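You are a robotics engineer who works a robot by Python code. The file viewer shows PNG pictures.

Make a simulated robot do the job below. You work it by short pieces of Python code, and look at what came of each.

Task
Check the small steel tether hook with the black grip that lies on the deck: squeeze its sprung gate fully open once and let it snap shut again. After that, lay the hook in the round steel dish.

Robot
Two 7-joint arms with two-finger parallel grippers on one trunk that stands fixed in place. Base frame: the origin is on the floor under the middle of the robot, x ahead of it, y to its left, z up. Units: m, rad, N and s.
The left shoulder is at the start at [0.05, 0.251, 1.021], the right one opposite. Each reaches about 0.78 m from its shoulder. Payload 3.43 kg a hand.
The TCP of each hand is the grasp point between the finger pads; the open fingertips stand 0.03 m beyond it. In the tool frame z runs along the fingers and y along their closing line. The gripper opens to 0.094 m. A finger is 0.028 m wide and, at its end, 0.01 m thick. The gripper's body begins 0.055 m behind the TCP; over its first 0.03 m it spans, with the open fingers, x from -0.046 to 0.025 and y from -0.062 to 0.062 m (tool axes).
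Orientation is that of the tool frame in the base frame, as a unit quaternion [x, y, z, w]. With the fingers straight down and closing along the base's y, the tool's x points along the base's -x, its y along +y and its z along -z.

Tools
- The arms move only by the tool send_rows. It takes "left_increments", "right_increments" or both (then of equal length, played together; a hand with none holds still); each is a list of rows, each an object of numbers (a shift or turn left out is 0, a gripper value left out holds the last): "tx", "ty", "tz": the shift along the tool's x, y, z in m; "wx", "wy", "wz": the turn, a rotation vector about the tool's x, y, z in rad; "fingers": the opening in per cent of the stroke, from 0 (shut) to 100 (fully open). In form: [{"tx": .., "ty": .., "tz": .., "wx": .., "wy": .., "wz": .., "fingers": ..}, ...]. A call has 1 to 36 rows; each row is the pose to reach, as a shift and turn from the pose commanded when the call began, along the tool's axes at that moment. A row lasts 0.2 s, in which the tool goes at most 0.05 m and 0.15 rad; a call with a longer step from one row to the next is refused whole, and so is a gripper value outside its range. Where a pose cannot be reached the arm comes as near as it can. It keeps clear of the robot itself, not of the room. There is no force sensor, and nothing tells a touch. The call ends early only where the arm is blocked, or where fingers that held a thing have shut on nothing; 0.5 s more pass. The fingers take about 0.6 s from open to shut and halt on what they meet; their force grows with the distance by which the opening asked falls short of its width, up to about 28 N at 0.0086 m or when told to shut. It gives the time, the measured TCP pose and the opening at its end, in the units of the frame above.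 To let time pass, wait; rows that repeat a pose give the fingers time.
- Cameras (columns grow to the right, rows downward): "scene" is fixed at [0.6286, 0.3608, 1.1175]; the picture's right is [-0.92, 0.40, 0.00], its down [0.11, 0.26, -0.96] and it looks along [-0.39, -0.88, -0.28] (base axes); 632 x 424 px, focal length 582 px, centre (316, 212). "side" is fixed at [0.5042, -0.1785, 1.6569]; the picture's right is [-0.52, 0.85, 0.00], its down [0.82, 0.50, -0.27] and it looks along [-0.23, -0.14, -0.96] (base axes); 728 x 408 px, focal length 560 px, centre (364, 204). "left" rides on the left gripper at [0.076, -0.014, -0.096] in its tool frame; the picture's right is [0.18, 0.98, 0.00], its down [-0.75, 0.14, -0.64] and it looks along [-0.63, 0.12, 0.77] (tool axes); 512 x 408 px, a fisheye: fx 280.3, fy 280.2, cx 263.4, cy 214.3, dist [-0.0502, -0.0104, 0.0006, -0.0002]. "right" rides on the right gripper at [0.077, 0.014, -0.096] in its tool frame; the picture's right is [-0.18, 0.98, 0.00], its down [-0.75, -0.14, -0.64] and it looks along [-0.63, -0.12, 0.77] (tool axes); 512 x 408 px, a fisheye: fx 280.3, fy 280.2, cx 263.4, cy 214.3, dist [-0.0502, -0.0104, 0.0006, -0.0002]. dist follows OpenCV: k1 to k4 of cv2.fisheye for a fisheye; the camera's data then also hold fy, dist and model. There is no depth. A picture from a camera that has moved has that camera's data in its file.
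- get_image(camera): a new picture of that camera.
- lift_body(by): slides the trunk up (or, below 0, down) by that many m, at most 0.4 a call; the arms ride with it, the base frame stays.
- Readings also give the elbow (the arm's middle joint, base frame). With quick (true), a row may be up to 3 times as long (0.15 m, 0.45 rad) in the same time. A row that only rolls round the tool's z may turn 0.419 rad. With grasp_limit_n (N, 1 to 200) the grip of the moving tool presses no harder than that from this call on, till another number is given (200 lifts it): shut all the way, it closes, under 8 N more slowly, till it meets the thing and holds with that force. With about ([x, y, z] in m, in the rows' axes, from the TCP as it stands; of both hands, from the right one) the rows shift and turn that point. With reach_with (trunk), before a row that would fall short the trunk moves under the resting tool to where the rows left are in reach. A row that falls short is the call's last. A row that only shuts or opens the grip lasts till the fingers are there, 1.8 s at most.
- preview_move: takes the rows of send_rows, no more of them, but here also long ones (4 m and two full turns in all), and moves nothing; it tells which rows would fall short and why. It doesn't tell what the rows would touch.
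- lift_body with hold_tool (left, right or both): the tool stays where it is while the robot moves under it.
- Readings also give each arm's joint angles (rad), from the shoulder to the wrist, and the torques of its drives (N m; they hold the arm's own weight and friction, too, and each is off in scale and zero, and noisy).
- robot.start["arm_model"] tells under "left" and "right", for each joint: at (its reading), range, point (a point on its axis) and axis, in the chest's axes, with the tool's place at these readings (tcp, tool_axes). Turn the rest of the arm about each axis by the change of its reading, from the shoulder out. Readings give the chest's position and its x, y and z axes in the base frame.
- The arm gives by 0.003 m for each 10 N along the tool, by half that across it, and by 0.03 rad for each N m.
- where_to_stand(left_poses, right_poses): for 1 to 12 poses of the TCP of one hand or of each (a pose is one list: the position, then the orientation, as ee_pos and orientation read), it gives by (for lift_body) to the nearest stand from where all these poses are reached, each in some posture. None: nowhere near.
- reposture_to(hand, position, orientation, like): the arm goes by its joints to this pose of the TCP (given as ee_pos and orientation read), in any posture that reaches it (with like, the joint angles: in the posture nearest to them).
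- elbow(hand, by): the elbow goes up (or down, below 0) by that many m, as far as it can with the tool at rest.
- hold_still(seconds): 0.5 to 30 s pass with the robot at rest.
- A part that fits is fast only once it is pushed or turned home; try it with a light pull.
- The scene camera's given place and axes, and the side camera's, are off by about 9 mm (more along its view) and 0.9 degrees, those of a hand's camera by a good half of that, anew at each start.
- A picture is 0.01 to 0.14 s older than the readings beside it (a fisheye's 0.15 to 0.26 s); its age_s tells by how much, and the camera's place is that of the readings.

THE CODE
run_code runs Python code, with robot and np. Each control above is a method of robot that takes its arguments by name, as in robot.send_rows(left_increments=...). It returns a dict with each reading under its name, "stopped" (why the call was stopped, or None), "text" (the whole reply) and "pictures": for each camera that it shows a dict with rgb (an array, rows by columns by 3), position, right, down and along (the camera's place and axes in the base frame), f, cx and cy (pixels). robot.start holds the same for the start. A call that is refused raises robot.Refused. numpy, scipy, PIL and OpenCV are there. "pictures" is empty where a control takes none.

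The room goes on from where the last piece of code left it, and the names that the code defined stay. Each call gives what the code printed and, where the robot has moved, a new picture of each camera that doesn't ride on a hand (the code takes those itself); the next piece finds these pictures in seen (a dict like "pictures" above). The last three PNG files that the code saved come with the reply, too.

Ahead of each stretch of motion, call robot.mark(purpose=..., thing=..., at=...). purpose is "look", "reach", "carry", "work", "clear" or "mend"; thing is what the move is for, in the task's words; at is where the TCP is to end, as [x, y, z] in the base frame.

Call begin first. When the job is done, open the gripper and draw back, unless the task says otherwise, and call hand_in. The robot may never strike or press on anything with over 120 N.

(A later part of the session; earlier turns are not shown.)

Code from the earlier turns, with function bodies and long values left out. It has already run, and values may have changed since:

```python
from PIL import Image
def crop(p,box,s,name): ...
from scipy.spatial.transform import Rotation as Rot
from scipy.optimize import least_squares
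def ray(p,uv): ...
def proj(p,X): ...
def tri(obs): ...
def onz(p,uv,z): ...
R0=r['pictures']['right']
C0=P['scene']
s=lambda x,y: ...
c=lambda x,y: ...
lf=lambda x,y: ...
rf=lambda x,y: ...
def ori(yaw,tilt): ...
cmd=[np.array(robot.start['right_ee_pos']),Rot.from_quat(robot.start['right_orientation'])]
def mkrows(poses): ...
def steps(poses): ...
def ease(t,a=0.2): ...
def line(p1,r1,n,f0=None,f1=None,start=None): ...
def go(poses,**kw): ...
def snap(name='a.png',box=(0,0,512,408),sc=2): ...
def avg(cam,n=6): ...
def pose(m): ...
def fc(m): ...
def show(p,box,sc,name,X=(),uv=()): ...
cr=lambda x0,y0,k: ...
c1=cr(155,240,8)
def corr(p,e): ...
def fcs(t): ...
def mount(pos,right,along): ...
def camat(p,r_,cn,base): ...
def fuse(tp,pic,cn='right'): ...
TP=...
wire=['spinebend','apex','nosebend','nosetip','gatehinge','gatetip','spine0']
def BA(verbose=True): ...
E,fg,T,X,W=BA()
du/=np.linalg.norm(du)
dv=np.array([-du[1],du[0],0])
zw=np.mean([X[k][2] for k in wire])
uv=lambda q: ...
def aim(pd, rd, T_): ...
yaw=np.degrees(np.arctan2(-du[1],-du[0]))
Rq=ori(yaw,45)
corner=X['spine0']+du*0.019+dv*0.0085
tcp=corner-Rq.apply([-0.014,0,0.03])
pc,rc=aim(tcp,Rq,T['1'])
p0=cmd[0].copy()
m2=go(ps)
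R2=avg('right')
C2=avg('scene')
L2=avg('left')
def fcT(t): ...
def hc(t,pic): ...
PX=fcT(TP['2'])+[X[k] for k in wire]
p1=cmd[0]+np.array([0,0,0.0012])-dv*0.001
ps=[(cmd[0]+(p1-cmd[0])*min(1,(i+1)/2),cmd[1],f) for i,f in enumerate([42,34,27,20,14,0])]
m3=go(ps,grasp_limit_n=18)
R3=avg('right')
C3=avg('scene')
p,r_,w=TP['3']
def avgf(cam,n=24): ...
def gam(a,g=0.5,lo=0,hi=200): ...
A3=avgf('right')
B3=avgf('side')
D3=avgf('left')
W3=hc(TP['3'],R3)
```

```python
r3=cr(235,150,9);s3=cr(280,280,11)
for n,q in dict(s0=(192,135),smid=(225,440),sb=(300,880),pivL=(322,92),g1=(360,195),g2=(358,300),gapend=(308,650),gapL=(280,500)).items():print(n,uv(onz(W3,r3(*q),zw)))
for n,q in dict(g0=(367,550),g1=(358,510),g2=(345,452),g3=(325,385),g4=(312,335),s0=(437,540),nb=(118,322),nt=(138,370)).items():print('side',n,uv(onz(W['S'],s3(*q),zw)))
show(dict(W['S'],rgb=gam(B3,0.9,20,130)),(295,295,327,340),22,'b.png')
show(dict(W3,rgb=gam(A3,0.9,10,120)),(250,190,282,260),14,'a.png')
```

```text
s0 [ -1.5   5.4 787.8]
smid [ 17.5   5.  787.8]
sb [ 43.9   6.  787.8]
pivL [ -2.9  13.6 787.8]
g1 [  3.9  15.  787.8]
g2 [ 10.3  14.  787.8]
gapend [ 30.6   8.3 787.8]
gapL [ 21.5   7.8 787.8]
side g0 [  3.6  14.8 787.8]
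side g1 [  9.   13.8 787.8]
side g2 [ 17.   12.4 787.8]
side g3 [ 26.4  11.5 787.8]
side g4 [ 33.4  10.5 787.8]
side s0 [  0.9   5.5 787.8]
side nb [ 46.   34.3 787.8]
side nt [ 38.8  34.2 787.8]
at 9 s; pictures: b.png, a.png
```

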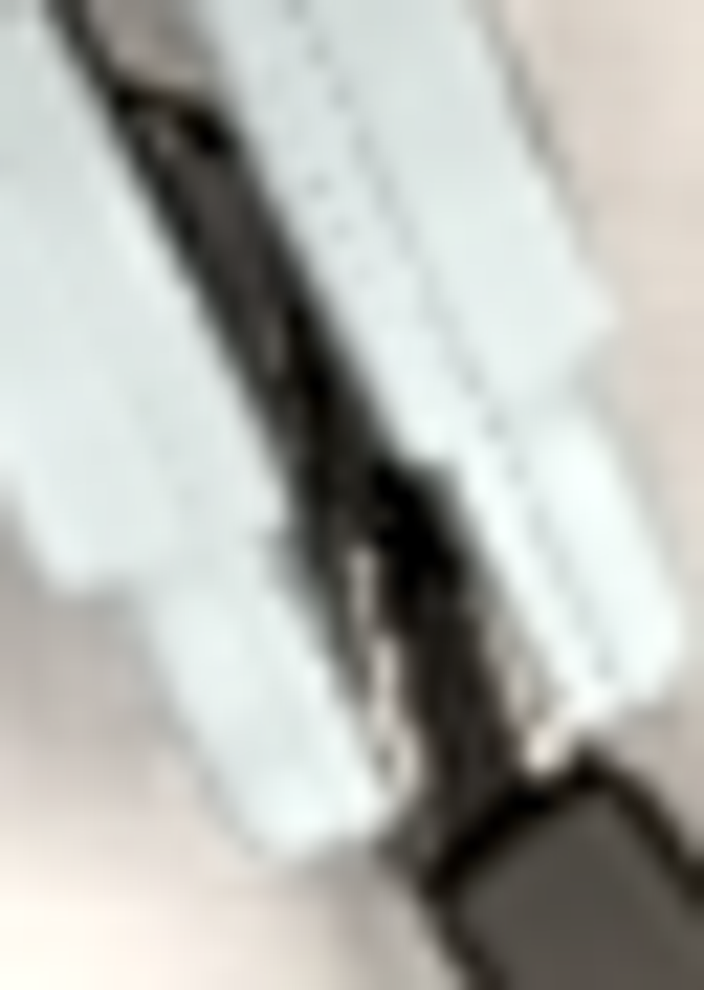

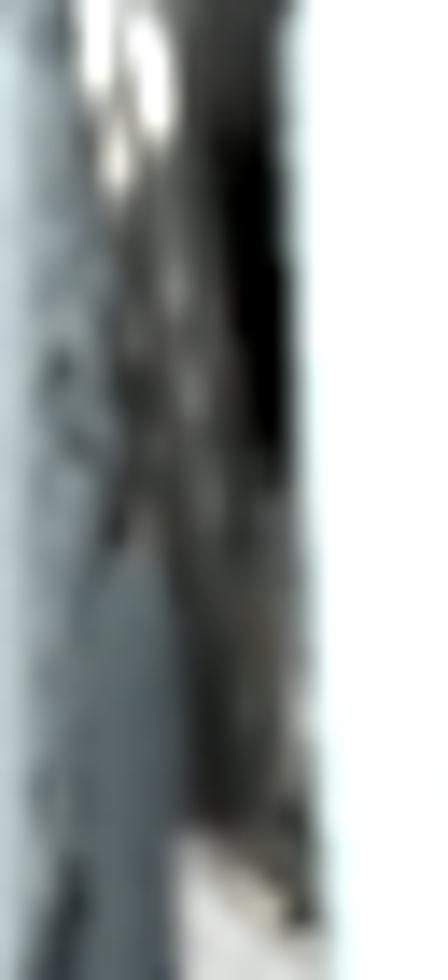

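```python
m4=go([(cmd[0],cmd[1],0)],grasp_limit_n=27)
R4=avg('right',2);A4=avgf('right');B4=avgf('side')
TP['4']=fuse(pose(m4),R4)
def tile(arrs,box,sc,name):
    ims=[Image.fromarray(a).crop(box) for a in arrs];ims=[i.resize((i.width*sc,i.height*sc),Image.BICUBIC) for i in ims]
    Image.fromarray(np.hstack([np.array(i) for i in ims])).save(name)
tile([gam(B3,0.9,20,130),gam(B4,0.9,20,130)],(295,295,327,340),18,'b.png')
tile([gam(A3,0.6,5,160),gam(A4,0.6,5,160)],(240,150,295,265),9,'a.png')
```

```text
None 9.3 [0.4872, -0.2856, 0.8142] [0.817, 0.431, 0.337, -0.181] 0.0116 elbow [0.192, -0.497, 1.1042] [-0.929, 2.121, 0.45, 1.798, -0.412, 0.4, -1.211] [8.25, 4.15, 6.3, -0.12, 0.21, -0.54, 0.12] [-0.0001, -0.0005, 1.0212]
err [0.0023 0.0002 0.0016] [ 0.0039 -0.0016  0.001 ]
at 9 s; pictures: scene, side, b.png, a.png
```

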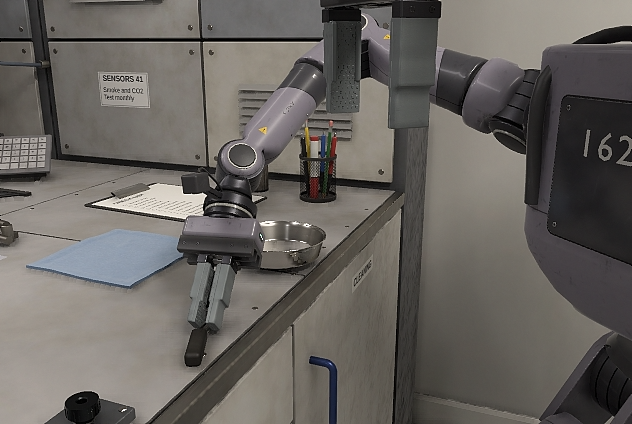

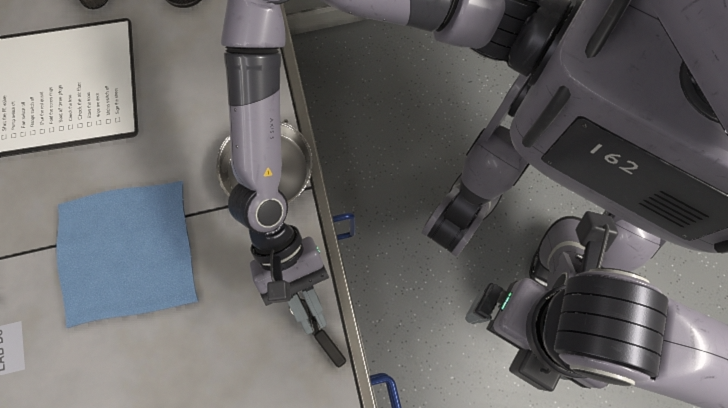

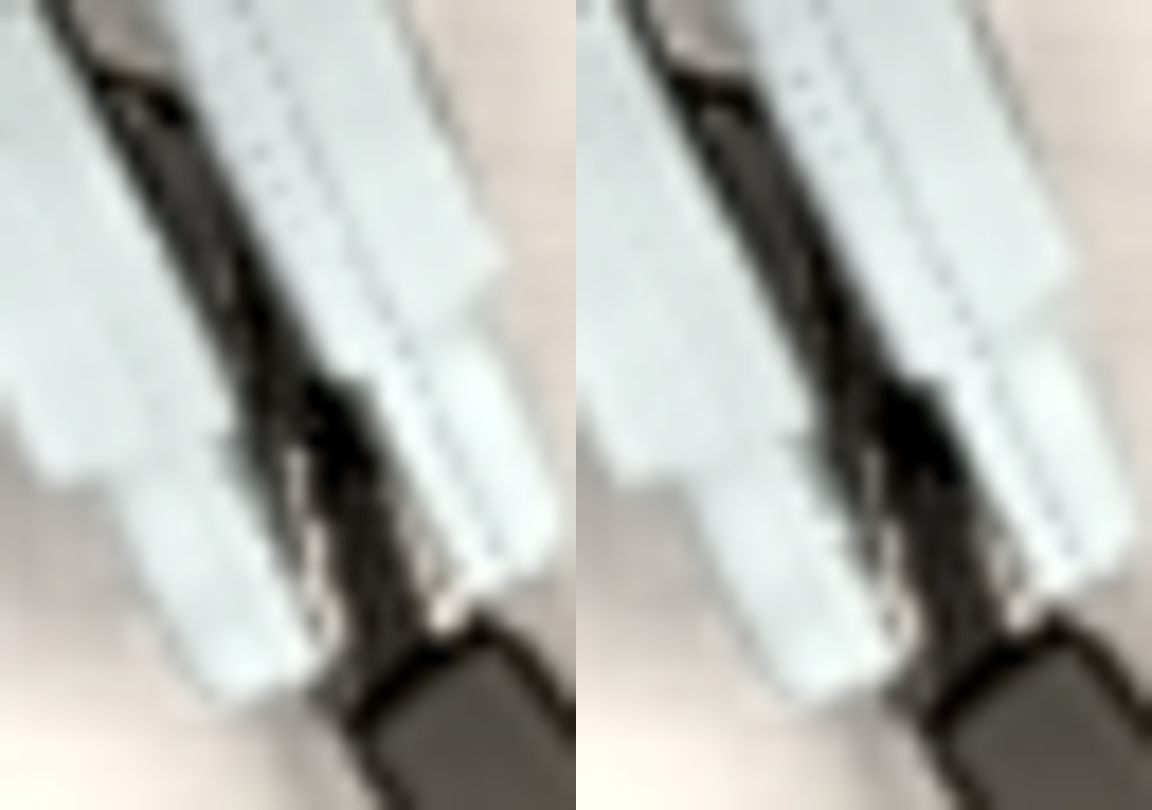

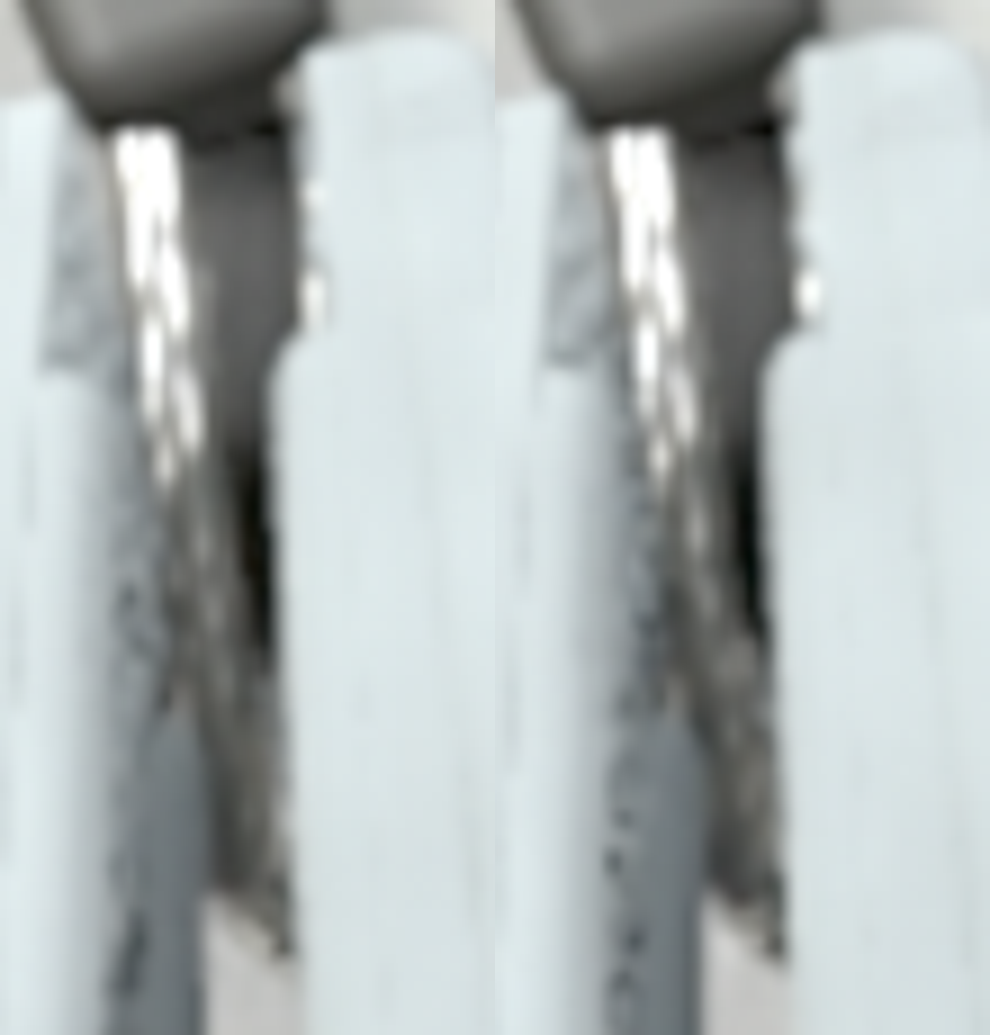

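```python
robot.mark(purpose='work',thing="tether hook's sprung gate (let it snap shut)",at=[float(x) for x in tcp])
m5=go([(cmd[0],cmd[1],44)],grasp_limit_n=200)
R5=avg('right');C5=avg('scene');S5=avg('side')
TP['5']=fuse(pose(m5),R5);W5=hc(TP['5'],R5)
show(W5,(170,50,370,300),4,'a.png',[X[k]+dv*0.005 for k in wire])
crop(C0,(220,210,340,280),8,'b.png')
crop(R0,(100,80,235,210),7,'c.png')
```

```text
None 10.1 [0.4872, -0.2856, 0.8143] [0.818, 0.431, 0.337, -0.179] 0.0414 elbow [0.192, -0.497, 1.1042] [-0.929, 2.121, 0.45, 1.798, -0.412, 0.4, -1.211] [8.0, 3.97, 7.02, -0.54, 0.27, -0.43, 0.05] [-0.0001, -0.0005, 1.0212]
err [0.0023 0.0002 0.0017] [ 0.0003 -0.0026 -0.0012]
at 10 s; pictures: scene, side, a.png, b.png, c.png
```

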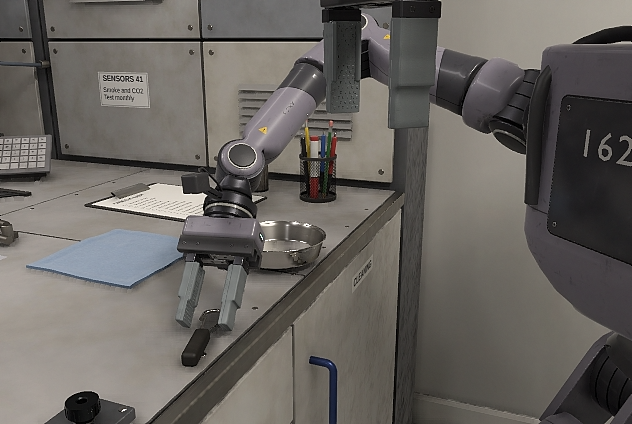

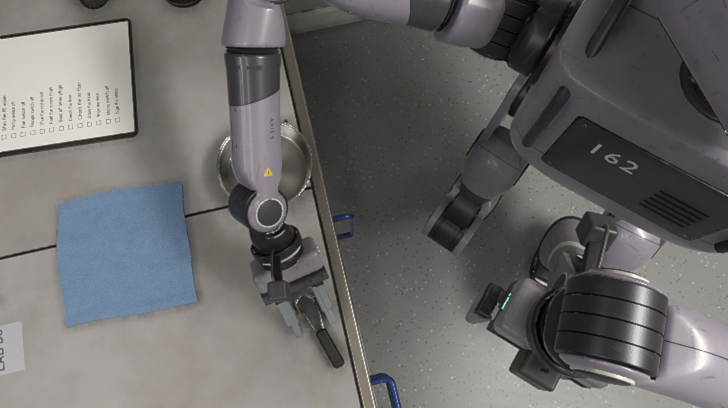

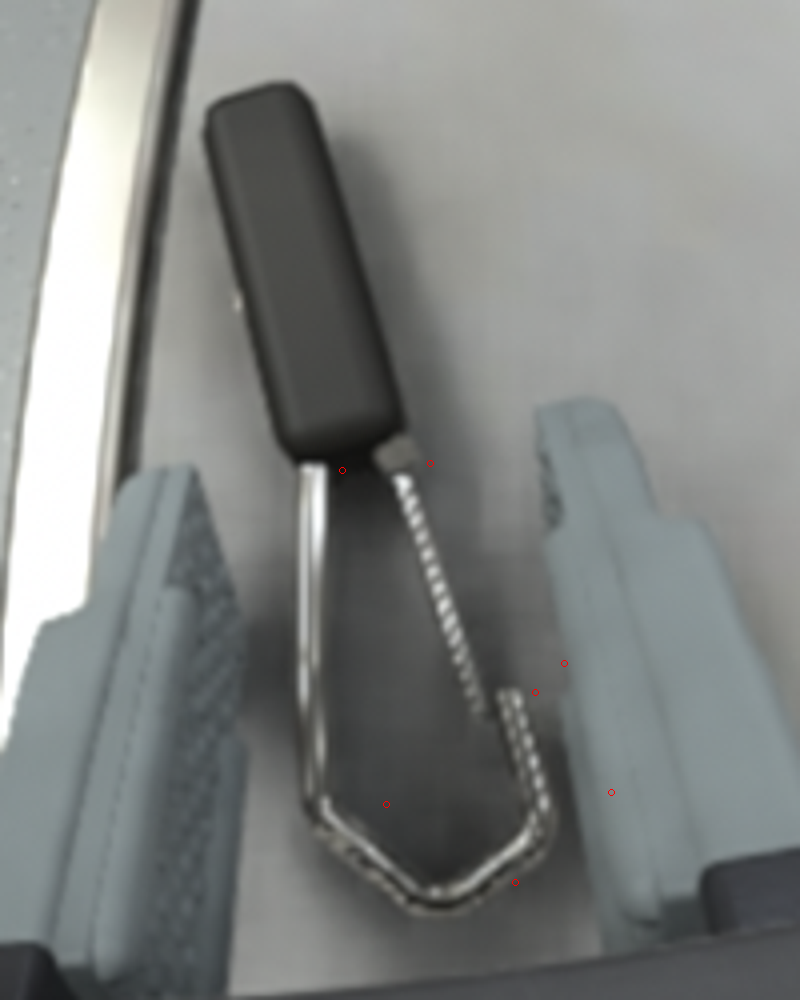

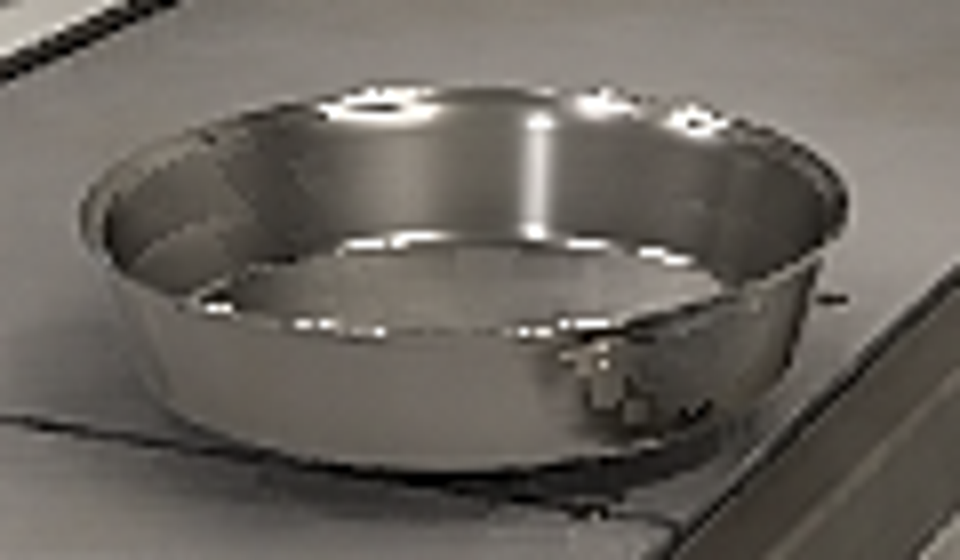

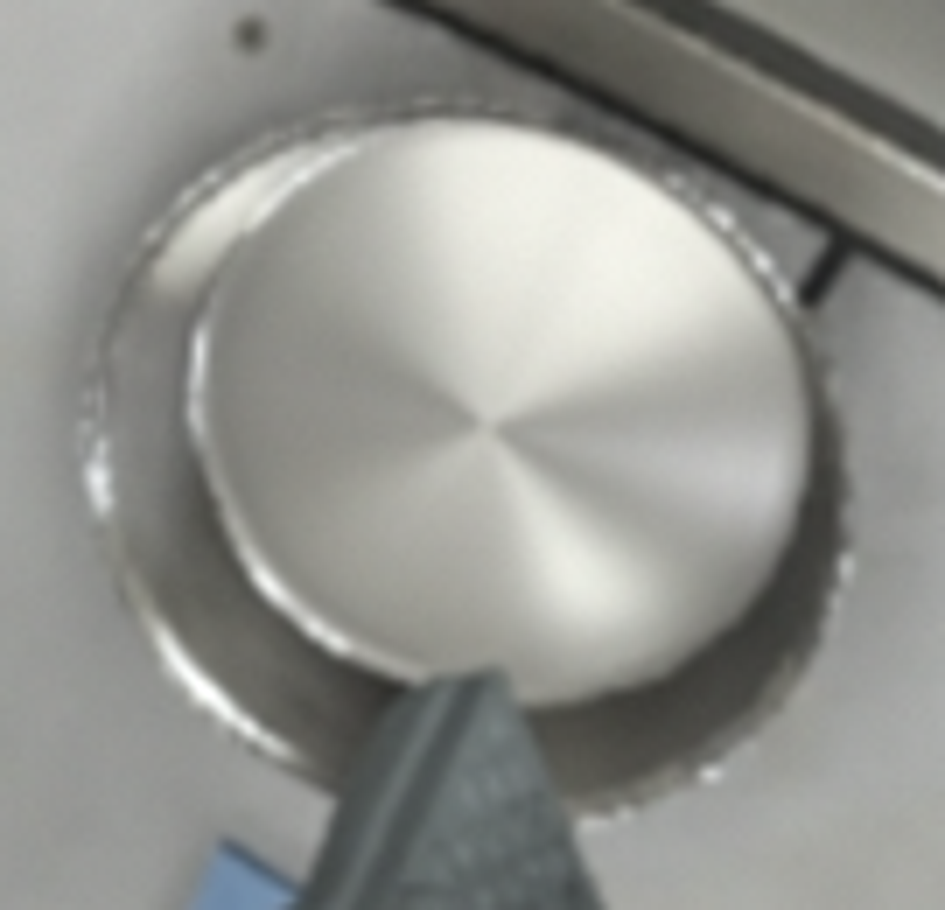

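```python
cd=cr(220,210,8);rd=cr(100,80,7);sd=cr(200,40,4);r5=cr(170,50,4)
def circ(obs,z0):
    f=lambda x:[(np.linalg.norm(onz(W[v],u,x[2])[:2]-x[:2])-x[3])*(0.4 if v=='C' else 1) for v,u in obs]
    so=least_squares(f,[0.33,-0.465,z0,0.06]);print(so.x,np.round(so.fun*1000,1));return so.x
rim=circ([('C',cd(*q)) for q in[(88,222),(220,305),(360,330),(540,331),(740,293),(843,205),(700,120),(600,100),(400,96),(210,135)]]+[('R0',rd(*q)) for q in[(92,430),(150,240),(310,120),(450,103),(675,180),(765,265),(845,565),(712,775),(620,815),(200,695)]]+[('S',sd(*q)) for q in[(73,500),(105,395),(210,330),(270,322),(350,342),(445,490),(405,612),(240,678),(160,662)]],0.82)
flo=circ([('C',cd(*q)) for q in[(270,268),(360,245),(420,238),(535,235),(590,244),(675,260)]]+[('R0',rd(*q)) for q in[(198,365),(255,220),(330,155),(265,585),(335,640),(560,708),(720,635),(800,490)]]+[('S',sd(*q)) for q in[(113,520),(140,440),(230,377),(285,374),(360,398),(425,490),(150,630)]],0.79)
zg=0.7935
GP={k:onz(W5,r5(*q),z) for k,(q,z) in dict(rl=((205,135),zg),rr=((318,115),zg),fl=((279,435),zg),fr=((404,410),zg),rear=((252,88),zg),apex=((437,917),zw),sb=((316,815),zw),s0=((312,468),zw),nb=((540,825),zw),nt=((510,695),zw),gt=((481,715),zw),piv=((397,453),zw+.002),nbo=((555,835),zw)).items()}
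for k in GP:print(k,GP[k],uv(GP[k]))
gr=(GP['rl']+GP['rr'])/2;gf=(GP['fl']+GP['fr'])/2;ga=(gr-gf)/np.linalg.norm(gr-gf);gyaw=np.degrees(np.arctan2(ga[1],ga[0]));print(gf,gr,gyaw,np.linalg.norm((GP['rear']-GP['apex'])[:2]))
ang=lambda a:np.degrees(np.arctan2(a[1],a[0]));print('gate vs spine',ang(GP['gt']-GP['piv'])-ang(GP['sb']-GP['s0']))
for q in[(200,10),(170,190),(150,350),(138,460)]:print('lip',uv(onz(W5,r5(*q),0.779)))
```

```text
[ 0.3317 -0.4673  0.8197  0.0744] [-0.3 -1.3 -0.9 -0.5 -0.2 -0.3 -1.4 -0.6 -0.2 -1.2  0.   0.9  1.   0.2
  0.1 -0.1 -0.4  1.1  0.7  0.3 -2.1  1.5 -0.2 -0.2 -0.6 -1.   1.2 -0.9
  1. ]
[ 0.3317 -0.4683  0.7908  0.0638] [-0.8  0.   0.2  0.7 -0.4 -0.3 -0.5 -0.   0.2  0.8 -0.9  1.2 -0.2 -1.1
 -1.2  0.   0.9 -0.3 -0.3  0.7  0.8]
rl [ 0.5194 -0.2054  0.7935] [-55.3  -8.4 793.5]
rr [ 0.5333 -0.2158  0.7935] [-54.6   8.9 793.5]
fl [ 0.496  -0.2506  0.7935] [ -4.8  -2.2 793.5]
fr [ 0.5104 -0.2598  0.7935] [ -5.4  14.9 793.5]
rear [ 0.5299 -0.2041  0.7935] [-62.4  -0.5 793.5]
apex [ 0.4683 -0.312   0.7878] [ 61.5   9.7 787.8]
sb [ 0.4653 -0.2911  0.7878] [ 45.9  -4.6 787.8]
s0 [ 0.4964 -0.2554  0.7878] [ -1.1   0.8 787.8]
nb [ 0.4866 -0.3119  0.7878] [ 51.   24.7 787.8]
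nt [ 0.4952 -0.2965  0.7878] [ 33.5  23.1 787.8]
gt [ 0.4906 -0.2959  0.7878] [ 35.6  18.9 787.8]
piv [ 0.5061 -0.2626  0.7898] [ -0.7  12.9 789.8]
nbo [ 0.4872 -0.3142  0.7878] [ 52.6  26.5 787.8]
[ 0.5032 -0.2552  0.7935] [ 0.5264 -0.2106  0.7935] 62.55347754166876 0.12431092001206165
gate vs spine 16.14404155234611
lip [-94.1 -10.9 779. ]
lip [-55.6 -18.4 779. ]
lip [-27.2 -23.6 779. ]
lip [ -9.7 -26.9 779. ]
at 10 s; pictures: none, as the robot has not moved
```

```python
la,lb=[onz(W5,r5(*q),0.781) for q in[(200,10),(138,460)]];nl=np.cross(lb-la,[0,0,1]);nl/=np.linalg.norm(nl)
for q in[(350,1070),(650,790),(950,510)]:
    o,dd=ray(W['C'],c1(*q));print('lip top',o+dd*((la-o)@nl)/(dd@nl))
offp=np.array([0.001,0.0005,0.0008]);offr=Rot.from_rotvec([0.003,-0.003,-0.002])
gt_=gf+ga*0.018;gt_[2]=0.8135;Rg=ori(gyaw,0)
kc=np.array([-0.014,0,0.03])
pg,rg=gt_-offp,offr.inv()*Rg
k0=cmd[0]+cmd[1].apply(kc);k1=pg+rg.apply(kc);wv=(cmd[1].inv()*rg).as_rotvec();ps=[];n=9
for i in range(1,n+1):
    e=ease(min(1,i/8));r_=cmd[1]*Rot.from_rotvec(wv*e);k=k0+(k1-k0)*e+np.array([0,0,0.012*np.sin(np.pi*i/n)])
    ps.append((k-r_.apply(kc),r_,[44,44,44,44,40,36,31,31,31][i-1]))
print(steps(ps))
dc=np.array([0.3317,-0.4678,0.79]);hm=(GP['rear']+GP['apex'])/2
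pl=gt_+np.r_[(dc-hm)[:2],0.011];print(gt_,pl)
print(robot.preview_move(right_increments=mkrows(ps+[(pg+[0,0,0.08],rg,0),(pl+[0,0,0.07],rg,0),(pl,rg,0),(pl+[0,0,0.13],rg,40)]))['text'])
```

```text
lip top [ 0.5215 -0.1908  0.7789]
lip top [ 0.4649 -0.247   0.7791]
lip top [ 0.3933 -0.3182  0.7793]
(np.float64(0.008976575833822257), 0.12412258835416248)
[ 0.5115 -0.2392  0.8135] [ 0.3441 -0.449   0.8245]
right hand would fall short: row 9 (row 9: joint 1, 2 at its end (1 is at the shoulder); short by 0.006 m and 0.017 rad; another posture of the arm reaches the last pose; with reach_with the robot looks for a place from which the rows are in reach)
at 10 s; pictures: scene, side
```

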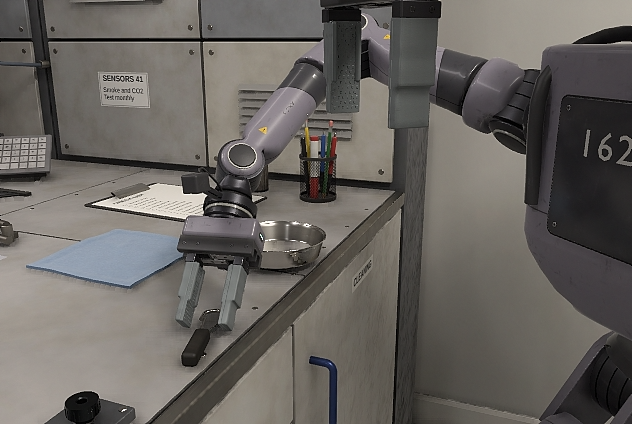

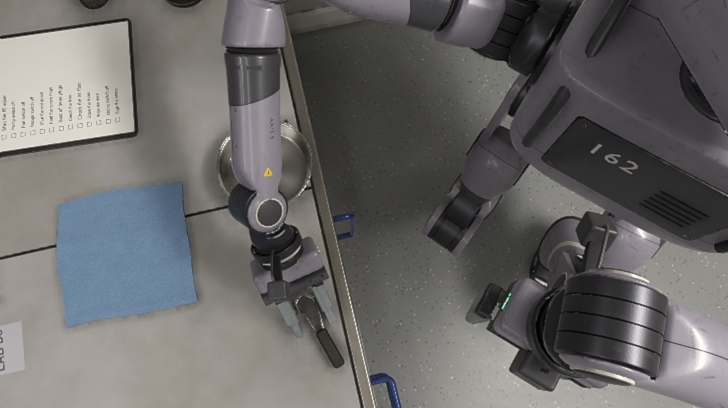

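```python
def plan(tilt,n=7):
    Rg=ori(gyaw,tilt);k=gf+ga*0.005;k[2]=0.7825;gt_=k-Rg.apply(kc)
    pg,rg=gt_-offp,offr.inv()*Rg
    k0=cmd[0]+cmd[1].apply(kc);k1=pg+rg.apply(kc);wv=(cmd[1].inv()*rg).as_rotvec();ps=[]
    for i in range(1,n+1):
        e=ease(i/n);r_=cmd[1]*Rot.from_rotvec(wv*e);k=k0+(k1-k0)*e+np.array([0,0,0.008*np.sin(np.pi*i/n)])
        ps.append((k-r_.apply(kc),r_,None))
    return ps,gt_,pg,rg
for tilt in(10,15,20,25):
    ps,gt_,pg,rg=plan(tilt);pl=gt_+np.r_[(dc-hm)[:2],0.011]
    print(tilt,steps(ps),gt_,robot.preview_move(right_increments=mkrows(ps+[(pg+[0,0,0.08],rg,0),(pl+[0,0,0.07],rg,0),(pl,rg,0),(pl+[0,0,0.13],rg,40)]))['text'])
```

```text
10 (np.float64(0.008888591919475226), 0.11117847987852401) [ 0.5095 -0.2432  0.8145] every row is in reach
15 (np.float64(0.008390805276017394), 0.09595429377621482) [ 0.5082 -0.2457  0.8151] every row is in reach
20 (np.float64(0.00791701421400027), 0.08086321455009692) [ 0.5068 -0.2482  0.8155] every row is in reach
25 (np.float64(0.007442304036351296), 0.06599665505827802) [ 0.5055 -0.2508  0.8156] every row is in reach
at 10 s; pictures: scene, side
```

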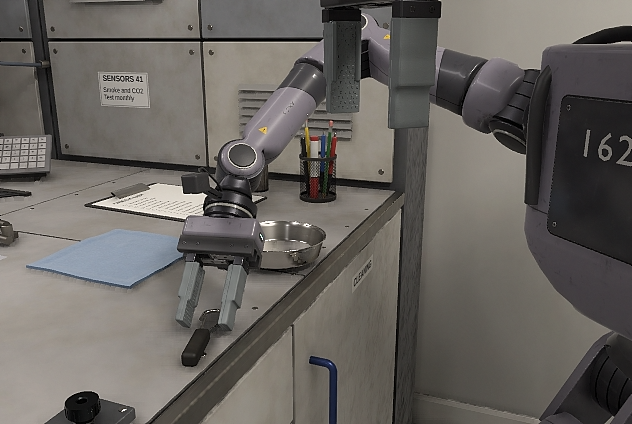

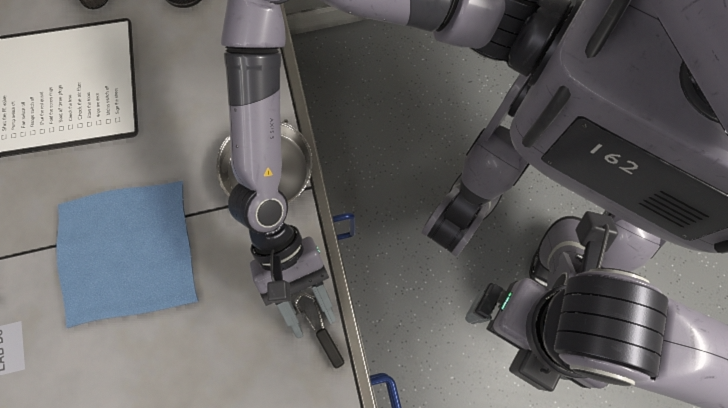

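```python
gf0=gf.copy();gf=gf+ga*0.002
ps,gt_,pg,rg=plan(20,6)
robot.mark(purpose='reach',thing="tether hook's black grip",at=[float(x) for x in gt_])
m6=go(ps)
R6=avg('right');C6=avg('scene')
TP['6']=fuse(pose(m6),R6);W6=hc(TP['6'],R6);p,r_,w=TP['6'];print('corner',uv(p+r_.apply(kc)),uv(gf+ga*0.005))
show(W6,(150,80,390,320),4,'a.png',list(GP.values()))
crop(C6,(155,270,275,385),8,'b.png')
```

```text
None 11.8 [0.5081, -0.2461, 0.8159] [0.842, 0.512, 0.148, -0.089] 0.0414 elbow [0.2668, -0.4069, 1.158] [-0.935, 2.559, 0.459, 1.62, -0.639, 0.656, -0.794] [10.28, 1.74, 5.16, -1.28, 0.22, -0.55, 0.02] [-0.0001, -0.0004, 1.0216]
err [0.0013 0.0008 0.0012] [ 0.0004 -0.0035 -0.0014]
corner [-12.    5.6 782.8] [-12.1   5.5 793.5]
at 12 s; pictures: scene, side, a.png, b.png
```

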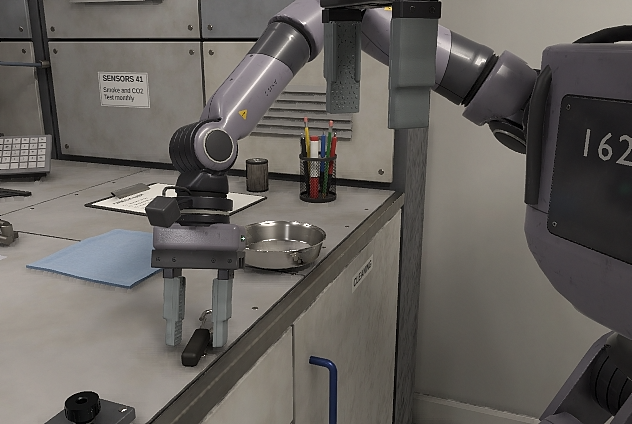

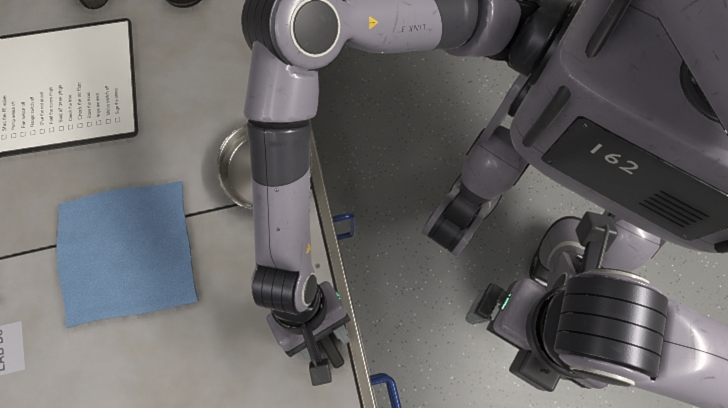

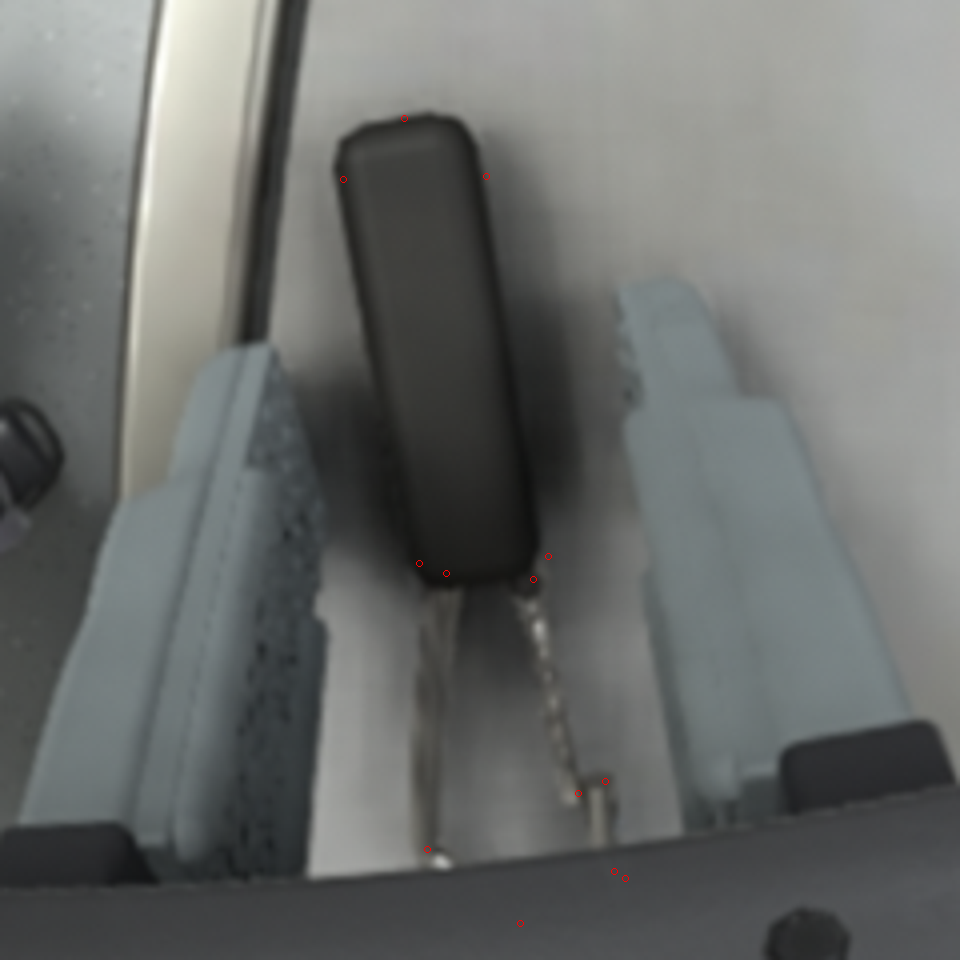

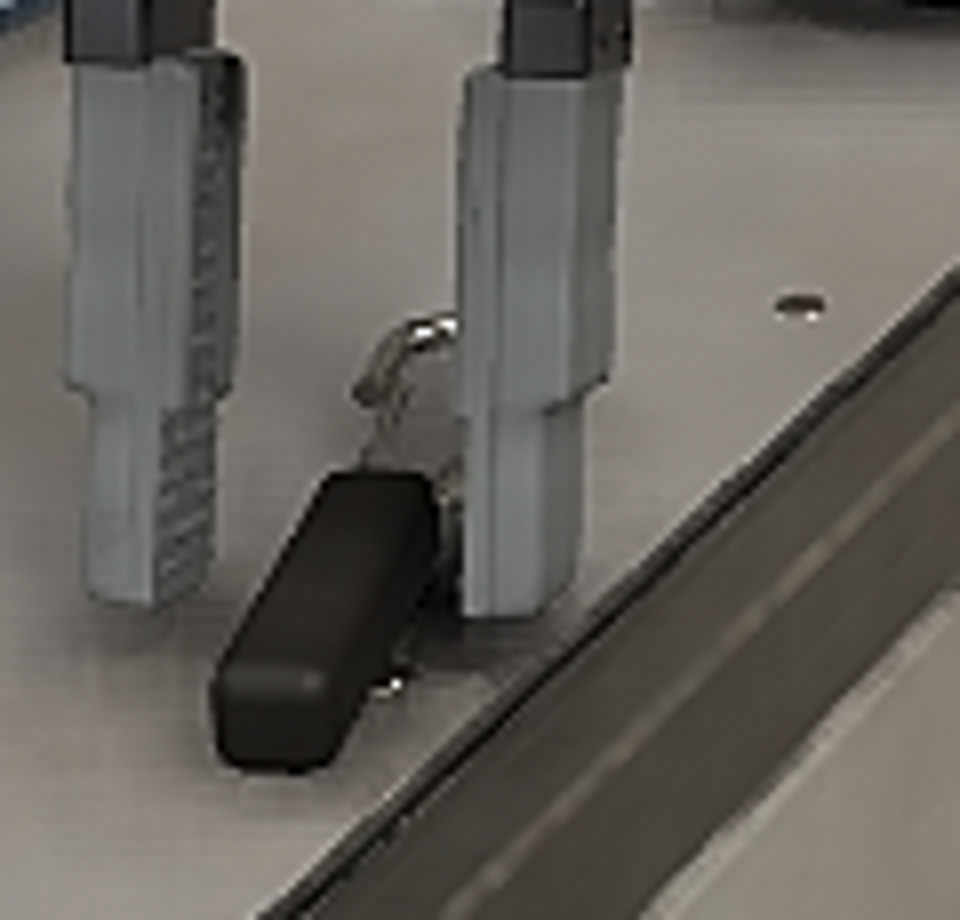

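```python
m7=go([(cmd[0],cmd[1],0)],grasp_limit_n=22)
R7=avg('right',3);TP['7']=fuse(pose(m7),R7)
assert 0.011<m7['right_gripper_width']<0.021
shift=np.r_[(dc-hm)[:2],0];p0=cmd[0].copy();pgrasp=p0.copy()
Bz=[p0,p0+[0,0,0.10],p0+shift*0.8+[0,0,0.10],p0+shift+[0,0,0.052]]
tt=np.linspace(0,1,400)[:,None];cv=(1-tt)**3*Bz[0]+3*tt*(1-tt)**2*Bz[1]+3*tt**2*(1-tt)*Bz[2]+tt**3*Bz[3]
al=np.r_[0,np.cumsum(np.linalg.norm(np.diff(cv,axis=0),axis=1))];n=15
ps=[(np.array([np.interp(ease(i/n,0.3)*al[-1],al,cv[:,j]) for j in range(3)]),cmd[1],None) for i in range(1,n+1)]
pl=gt_+shift+[0,0,0.011]
robot.mark(purpose='carry',thing='tether hook to the round steel dish',at=[float(x) for x in pl])
m8=go(ps)
R8=avg('right');C8=avg('scene');S8=avg('side');TP['8']=fuse(pose(m8),R8);W8=hc(TP['8'],R8)
ring=lambda c_,n=24:[np.array([c_[0]+c_[3]*np.cos(a),c_[1]+c_[3]*np.sin(a),c_[2]]) for a in np.linspace(0,2*np.pi,n,endpoint=False)]
show(W8,(110,70,430,330),3,'a.png',ring(rim)+ring(flo))
show(hc(TP['7'],R7),(110,70,430,330),3,'b.png',list(GP.values()))
show(corr(C8,E['scene']),(215,165,345,280),8,'c.png',ring(rim)+fcT(TP['8']))
```

```text
None 13.0 [0.5081, -0.2462, 0.816] [0.842, 0.512, 0.148, -0.089] 0.0176 elbow [0.2668, -0.4069, 1.158] [-0.934, 2.56, 0.457, 1.621, -0.639, 0.654, -0.794] [10.58, 2.39, 5.17, -1.48, 0.17, -0.49, 0.07] [-0.0001, -0.0005, 1.0216]
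err [0.0013 0.0007 0.0013] [ 0.0004 -0.0035 -0.0014]
None 16.5 [0.3402, -0.4565, 0.8664] [0.841, 0.513, 0.147, -0.09] 0.0175 elbow [0.0314, -0.5322, 1.1183] [0.372, 1.934, -0.565, 1.911, -0.986, 1.121, -1.066] [4.28, 9.04, 7.11, -0.78, 0.39, -0.33, 0.07] [-0.0001, -0.0006, 1.0207]
err [ 0.0009  0.0002 -0.0003] [ 0.0009 -0.0013  0.0018]
at 16 s; pictures: scene, side, a.png, b.png, c.png
```

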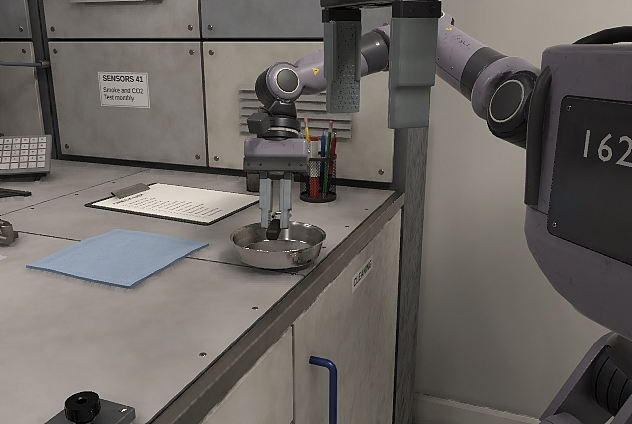

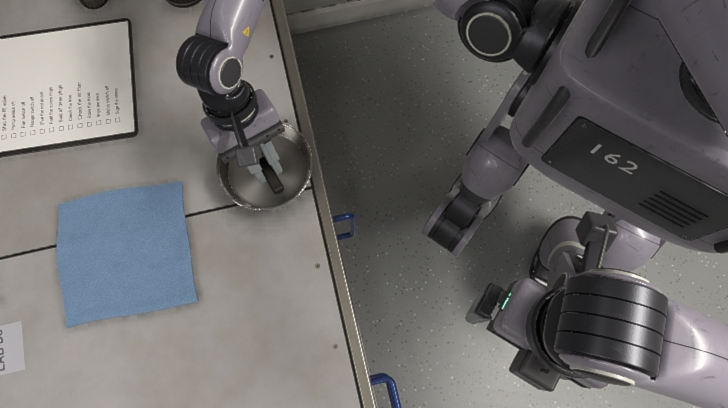

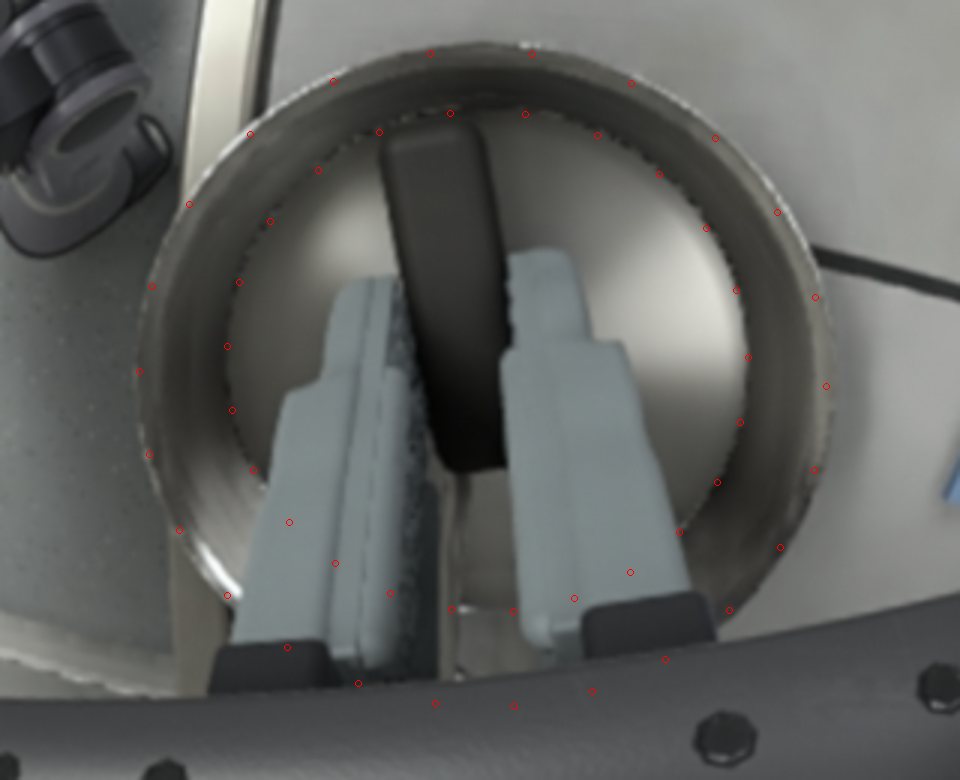

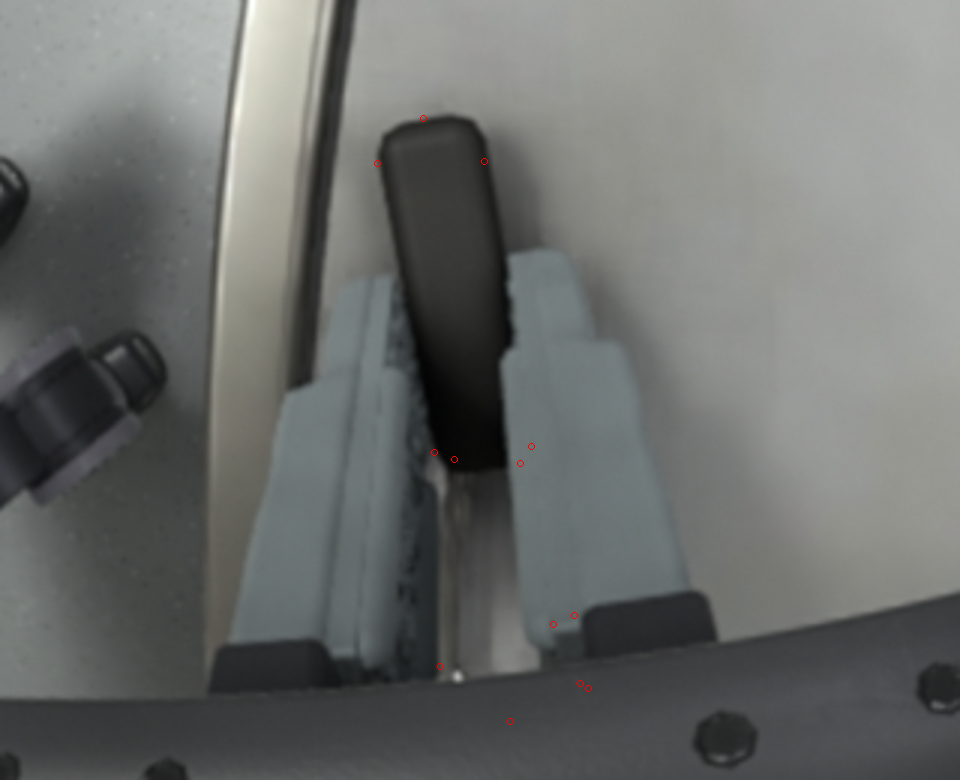

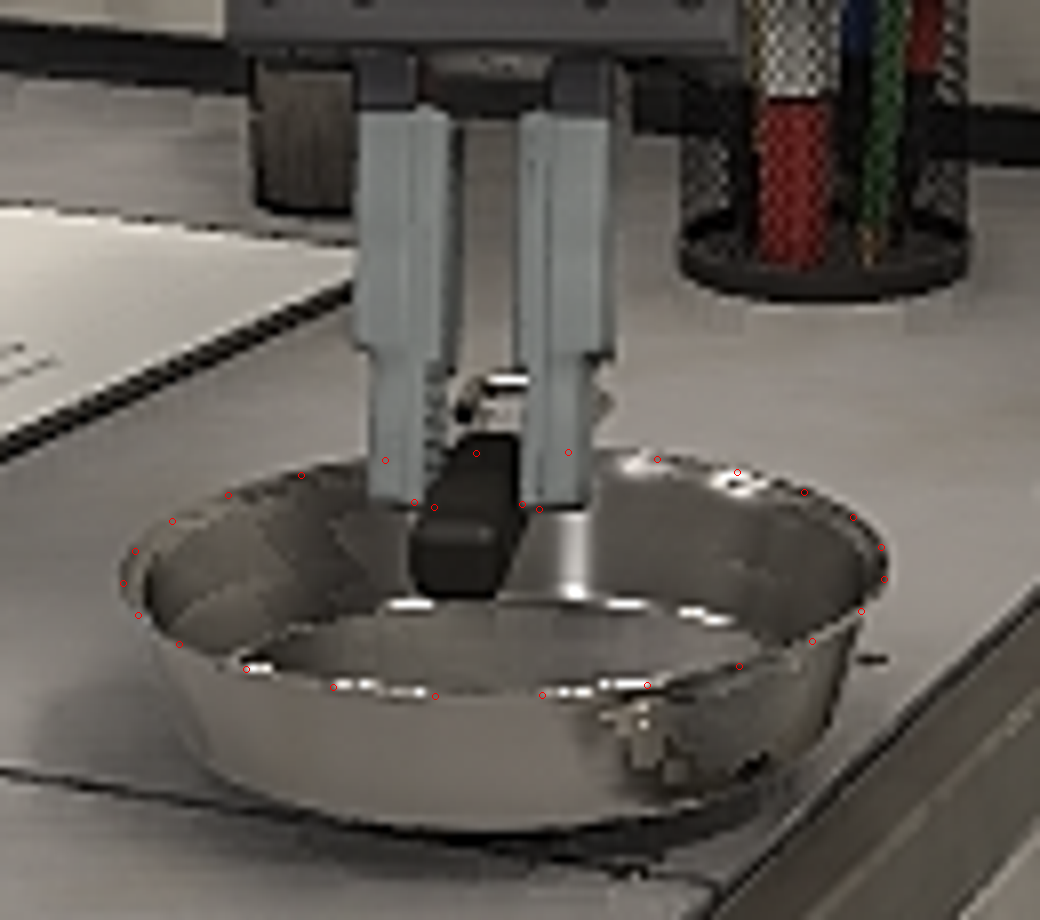

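```python
W['R8']=W8;r8=cr(110,70,3)
fo8=[('R8',r8(*q)) for q in[(228,350),(248,250),(300,182),(360,137),(430,114),(500,108),(570,118),(650,158),(715,235),(746,330),(738,440),(480,608),(245,460)]]
ro8=[('R8',r8(*q)) for q in[(142,370),(190,205),(265,120),(330,80),(430,49),(530,47),(650,88),(780,205),(830,380),(800,510),(205,560)]]
for o,z in((fo8,0.7908),(ro8,0.8197)):
    Q=np.array([onz(W8,u,z)[:2] for v,u in o]);so=least_squares(lambda x:np.linalg.norm(Q-x[:2],axis=1)-x[2],[.33,-.467,.06]);print(so.x,np.round(so.fun*1000,1))
flo2=circ(fo8+[('C',cd(*q)) for q in[(270,268),(360,245),(420,238),(535,235),(590,244),(675,260)]]+[('R0',rd(*q)) for q in[(198,365),(255,220),(330,155),(265,585),(335,640),(560,708),(720,635),(800,490)]],0.79)
mv=lambda q:TP['8'][0]+(TP['8'][1]*TP['7'][1].inv()).apply(q-TP['7'][0])
for k in('rear','apex','nbo'):print(k,mv(GP[k]),np.linalg.norm((mv(GP[k])-dc)[:2]))
print(mv(hm),TP['8'][0]-TP['7'][0])
print('rear seen',onz(W8,r8(428,119),mv(GP['rear'])[2]),'sb seen',onz(W8,r8(457,677),mv(GP['sb'])[2]),mv(GP['sb']))
```

```text
[ 0.3323 -0.4675  0.0641] [-0.6  0.4 -0.2 -0.  -0.5 -0.4  0.3  0.7 -0.  -0.4  0.4 -0.7  1. ]
[ 0.3331 -0.4668  0.0742] [ 0.1 -0.1  0.  -0.1 -0.   0.2 -0.3  0.2  0.1 -0.1 -0.1]
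[ 0.3321 -0.4678  0.7908  0.0641] [-0.6  0.6  0.1  0.3 -0.1  0.   0.7  1.   0.2 -0.3  0.4 -1.   0.9 -0.8
  0.1  0.3  0.8 -0.3 -0.2 -0.2  0.1  0.3  0.9 -1.   0.7 -0.9 -1.9]
rear [ 0.3618 -0.4143  0.8445] 0.06135874072732387
apex [ 0.3003 -0.5224  0.8388] 0.06295180090672438
nbo [ 0.3192 -0.5245  0.8387] 0.05811299393236065
[ 0.331  -0.4683  0.8416] [-0.1681 -0.2103  0.051 ]
rear seen [ 0.3623 -0.4149  0.8445] sb seen [ 0.2984 -0.5055  0.8388] [ 0.2973 -0.5014  0.8388]
at 16 s; pictures: none, as the robot has not moved
```

```python
ps=line(cmd[0]+np.array([0.0015,0.0015,-0.041]),cmd[1],7)
m9=go(ps)
R9=avg('right');C9=avg('scene');TP['9']=fuse(pose(m9),R9);W9=hc(TP['9'],R9);print(TP['9'][0]-TP['7'][0])
show(W9,(100,50,440,330),3,'a.png',ring(rim)+ring(flo2))
show(corr(C9,E['scene']),(215,165,345,280),8,'c.png',ring(rim))
```

```text
None 18.1 [0.3422, -0.4574, 0.8297] [0.841, 0.512, 0.149, -0.089] 0.0175 elbow [0.039, -0.538, 1.1009] [0.328, 1.876, -0.611, 1.909, -1.054, 1.037, -1.066] [2.79, 7.08, 4.83, 0.74, 0.41, -0.47, 0.03] [-0.0005, -0.0003, 1.0209]
err [ 0.0014 -0.0022  0.004 ] [ 0.0016 -0.0055 -0.0005]
[-0.1659 -0.2111  0.0136]
at 18 s; pictures: scene, side, a.png, c.png
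```

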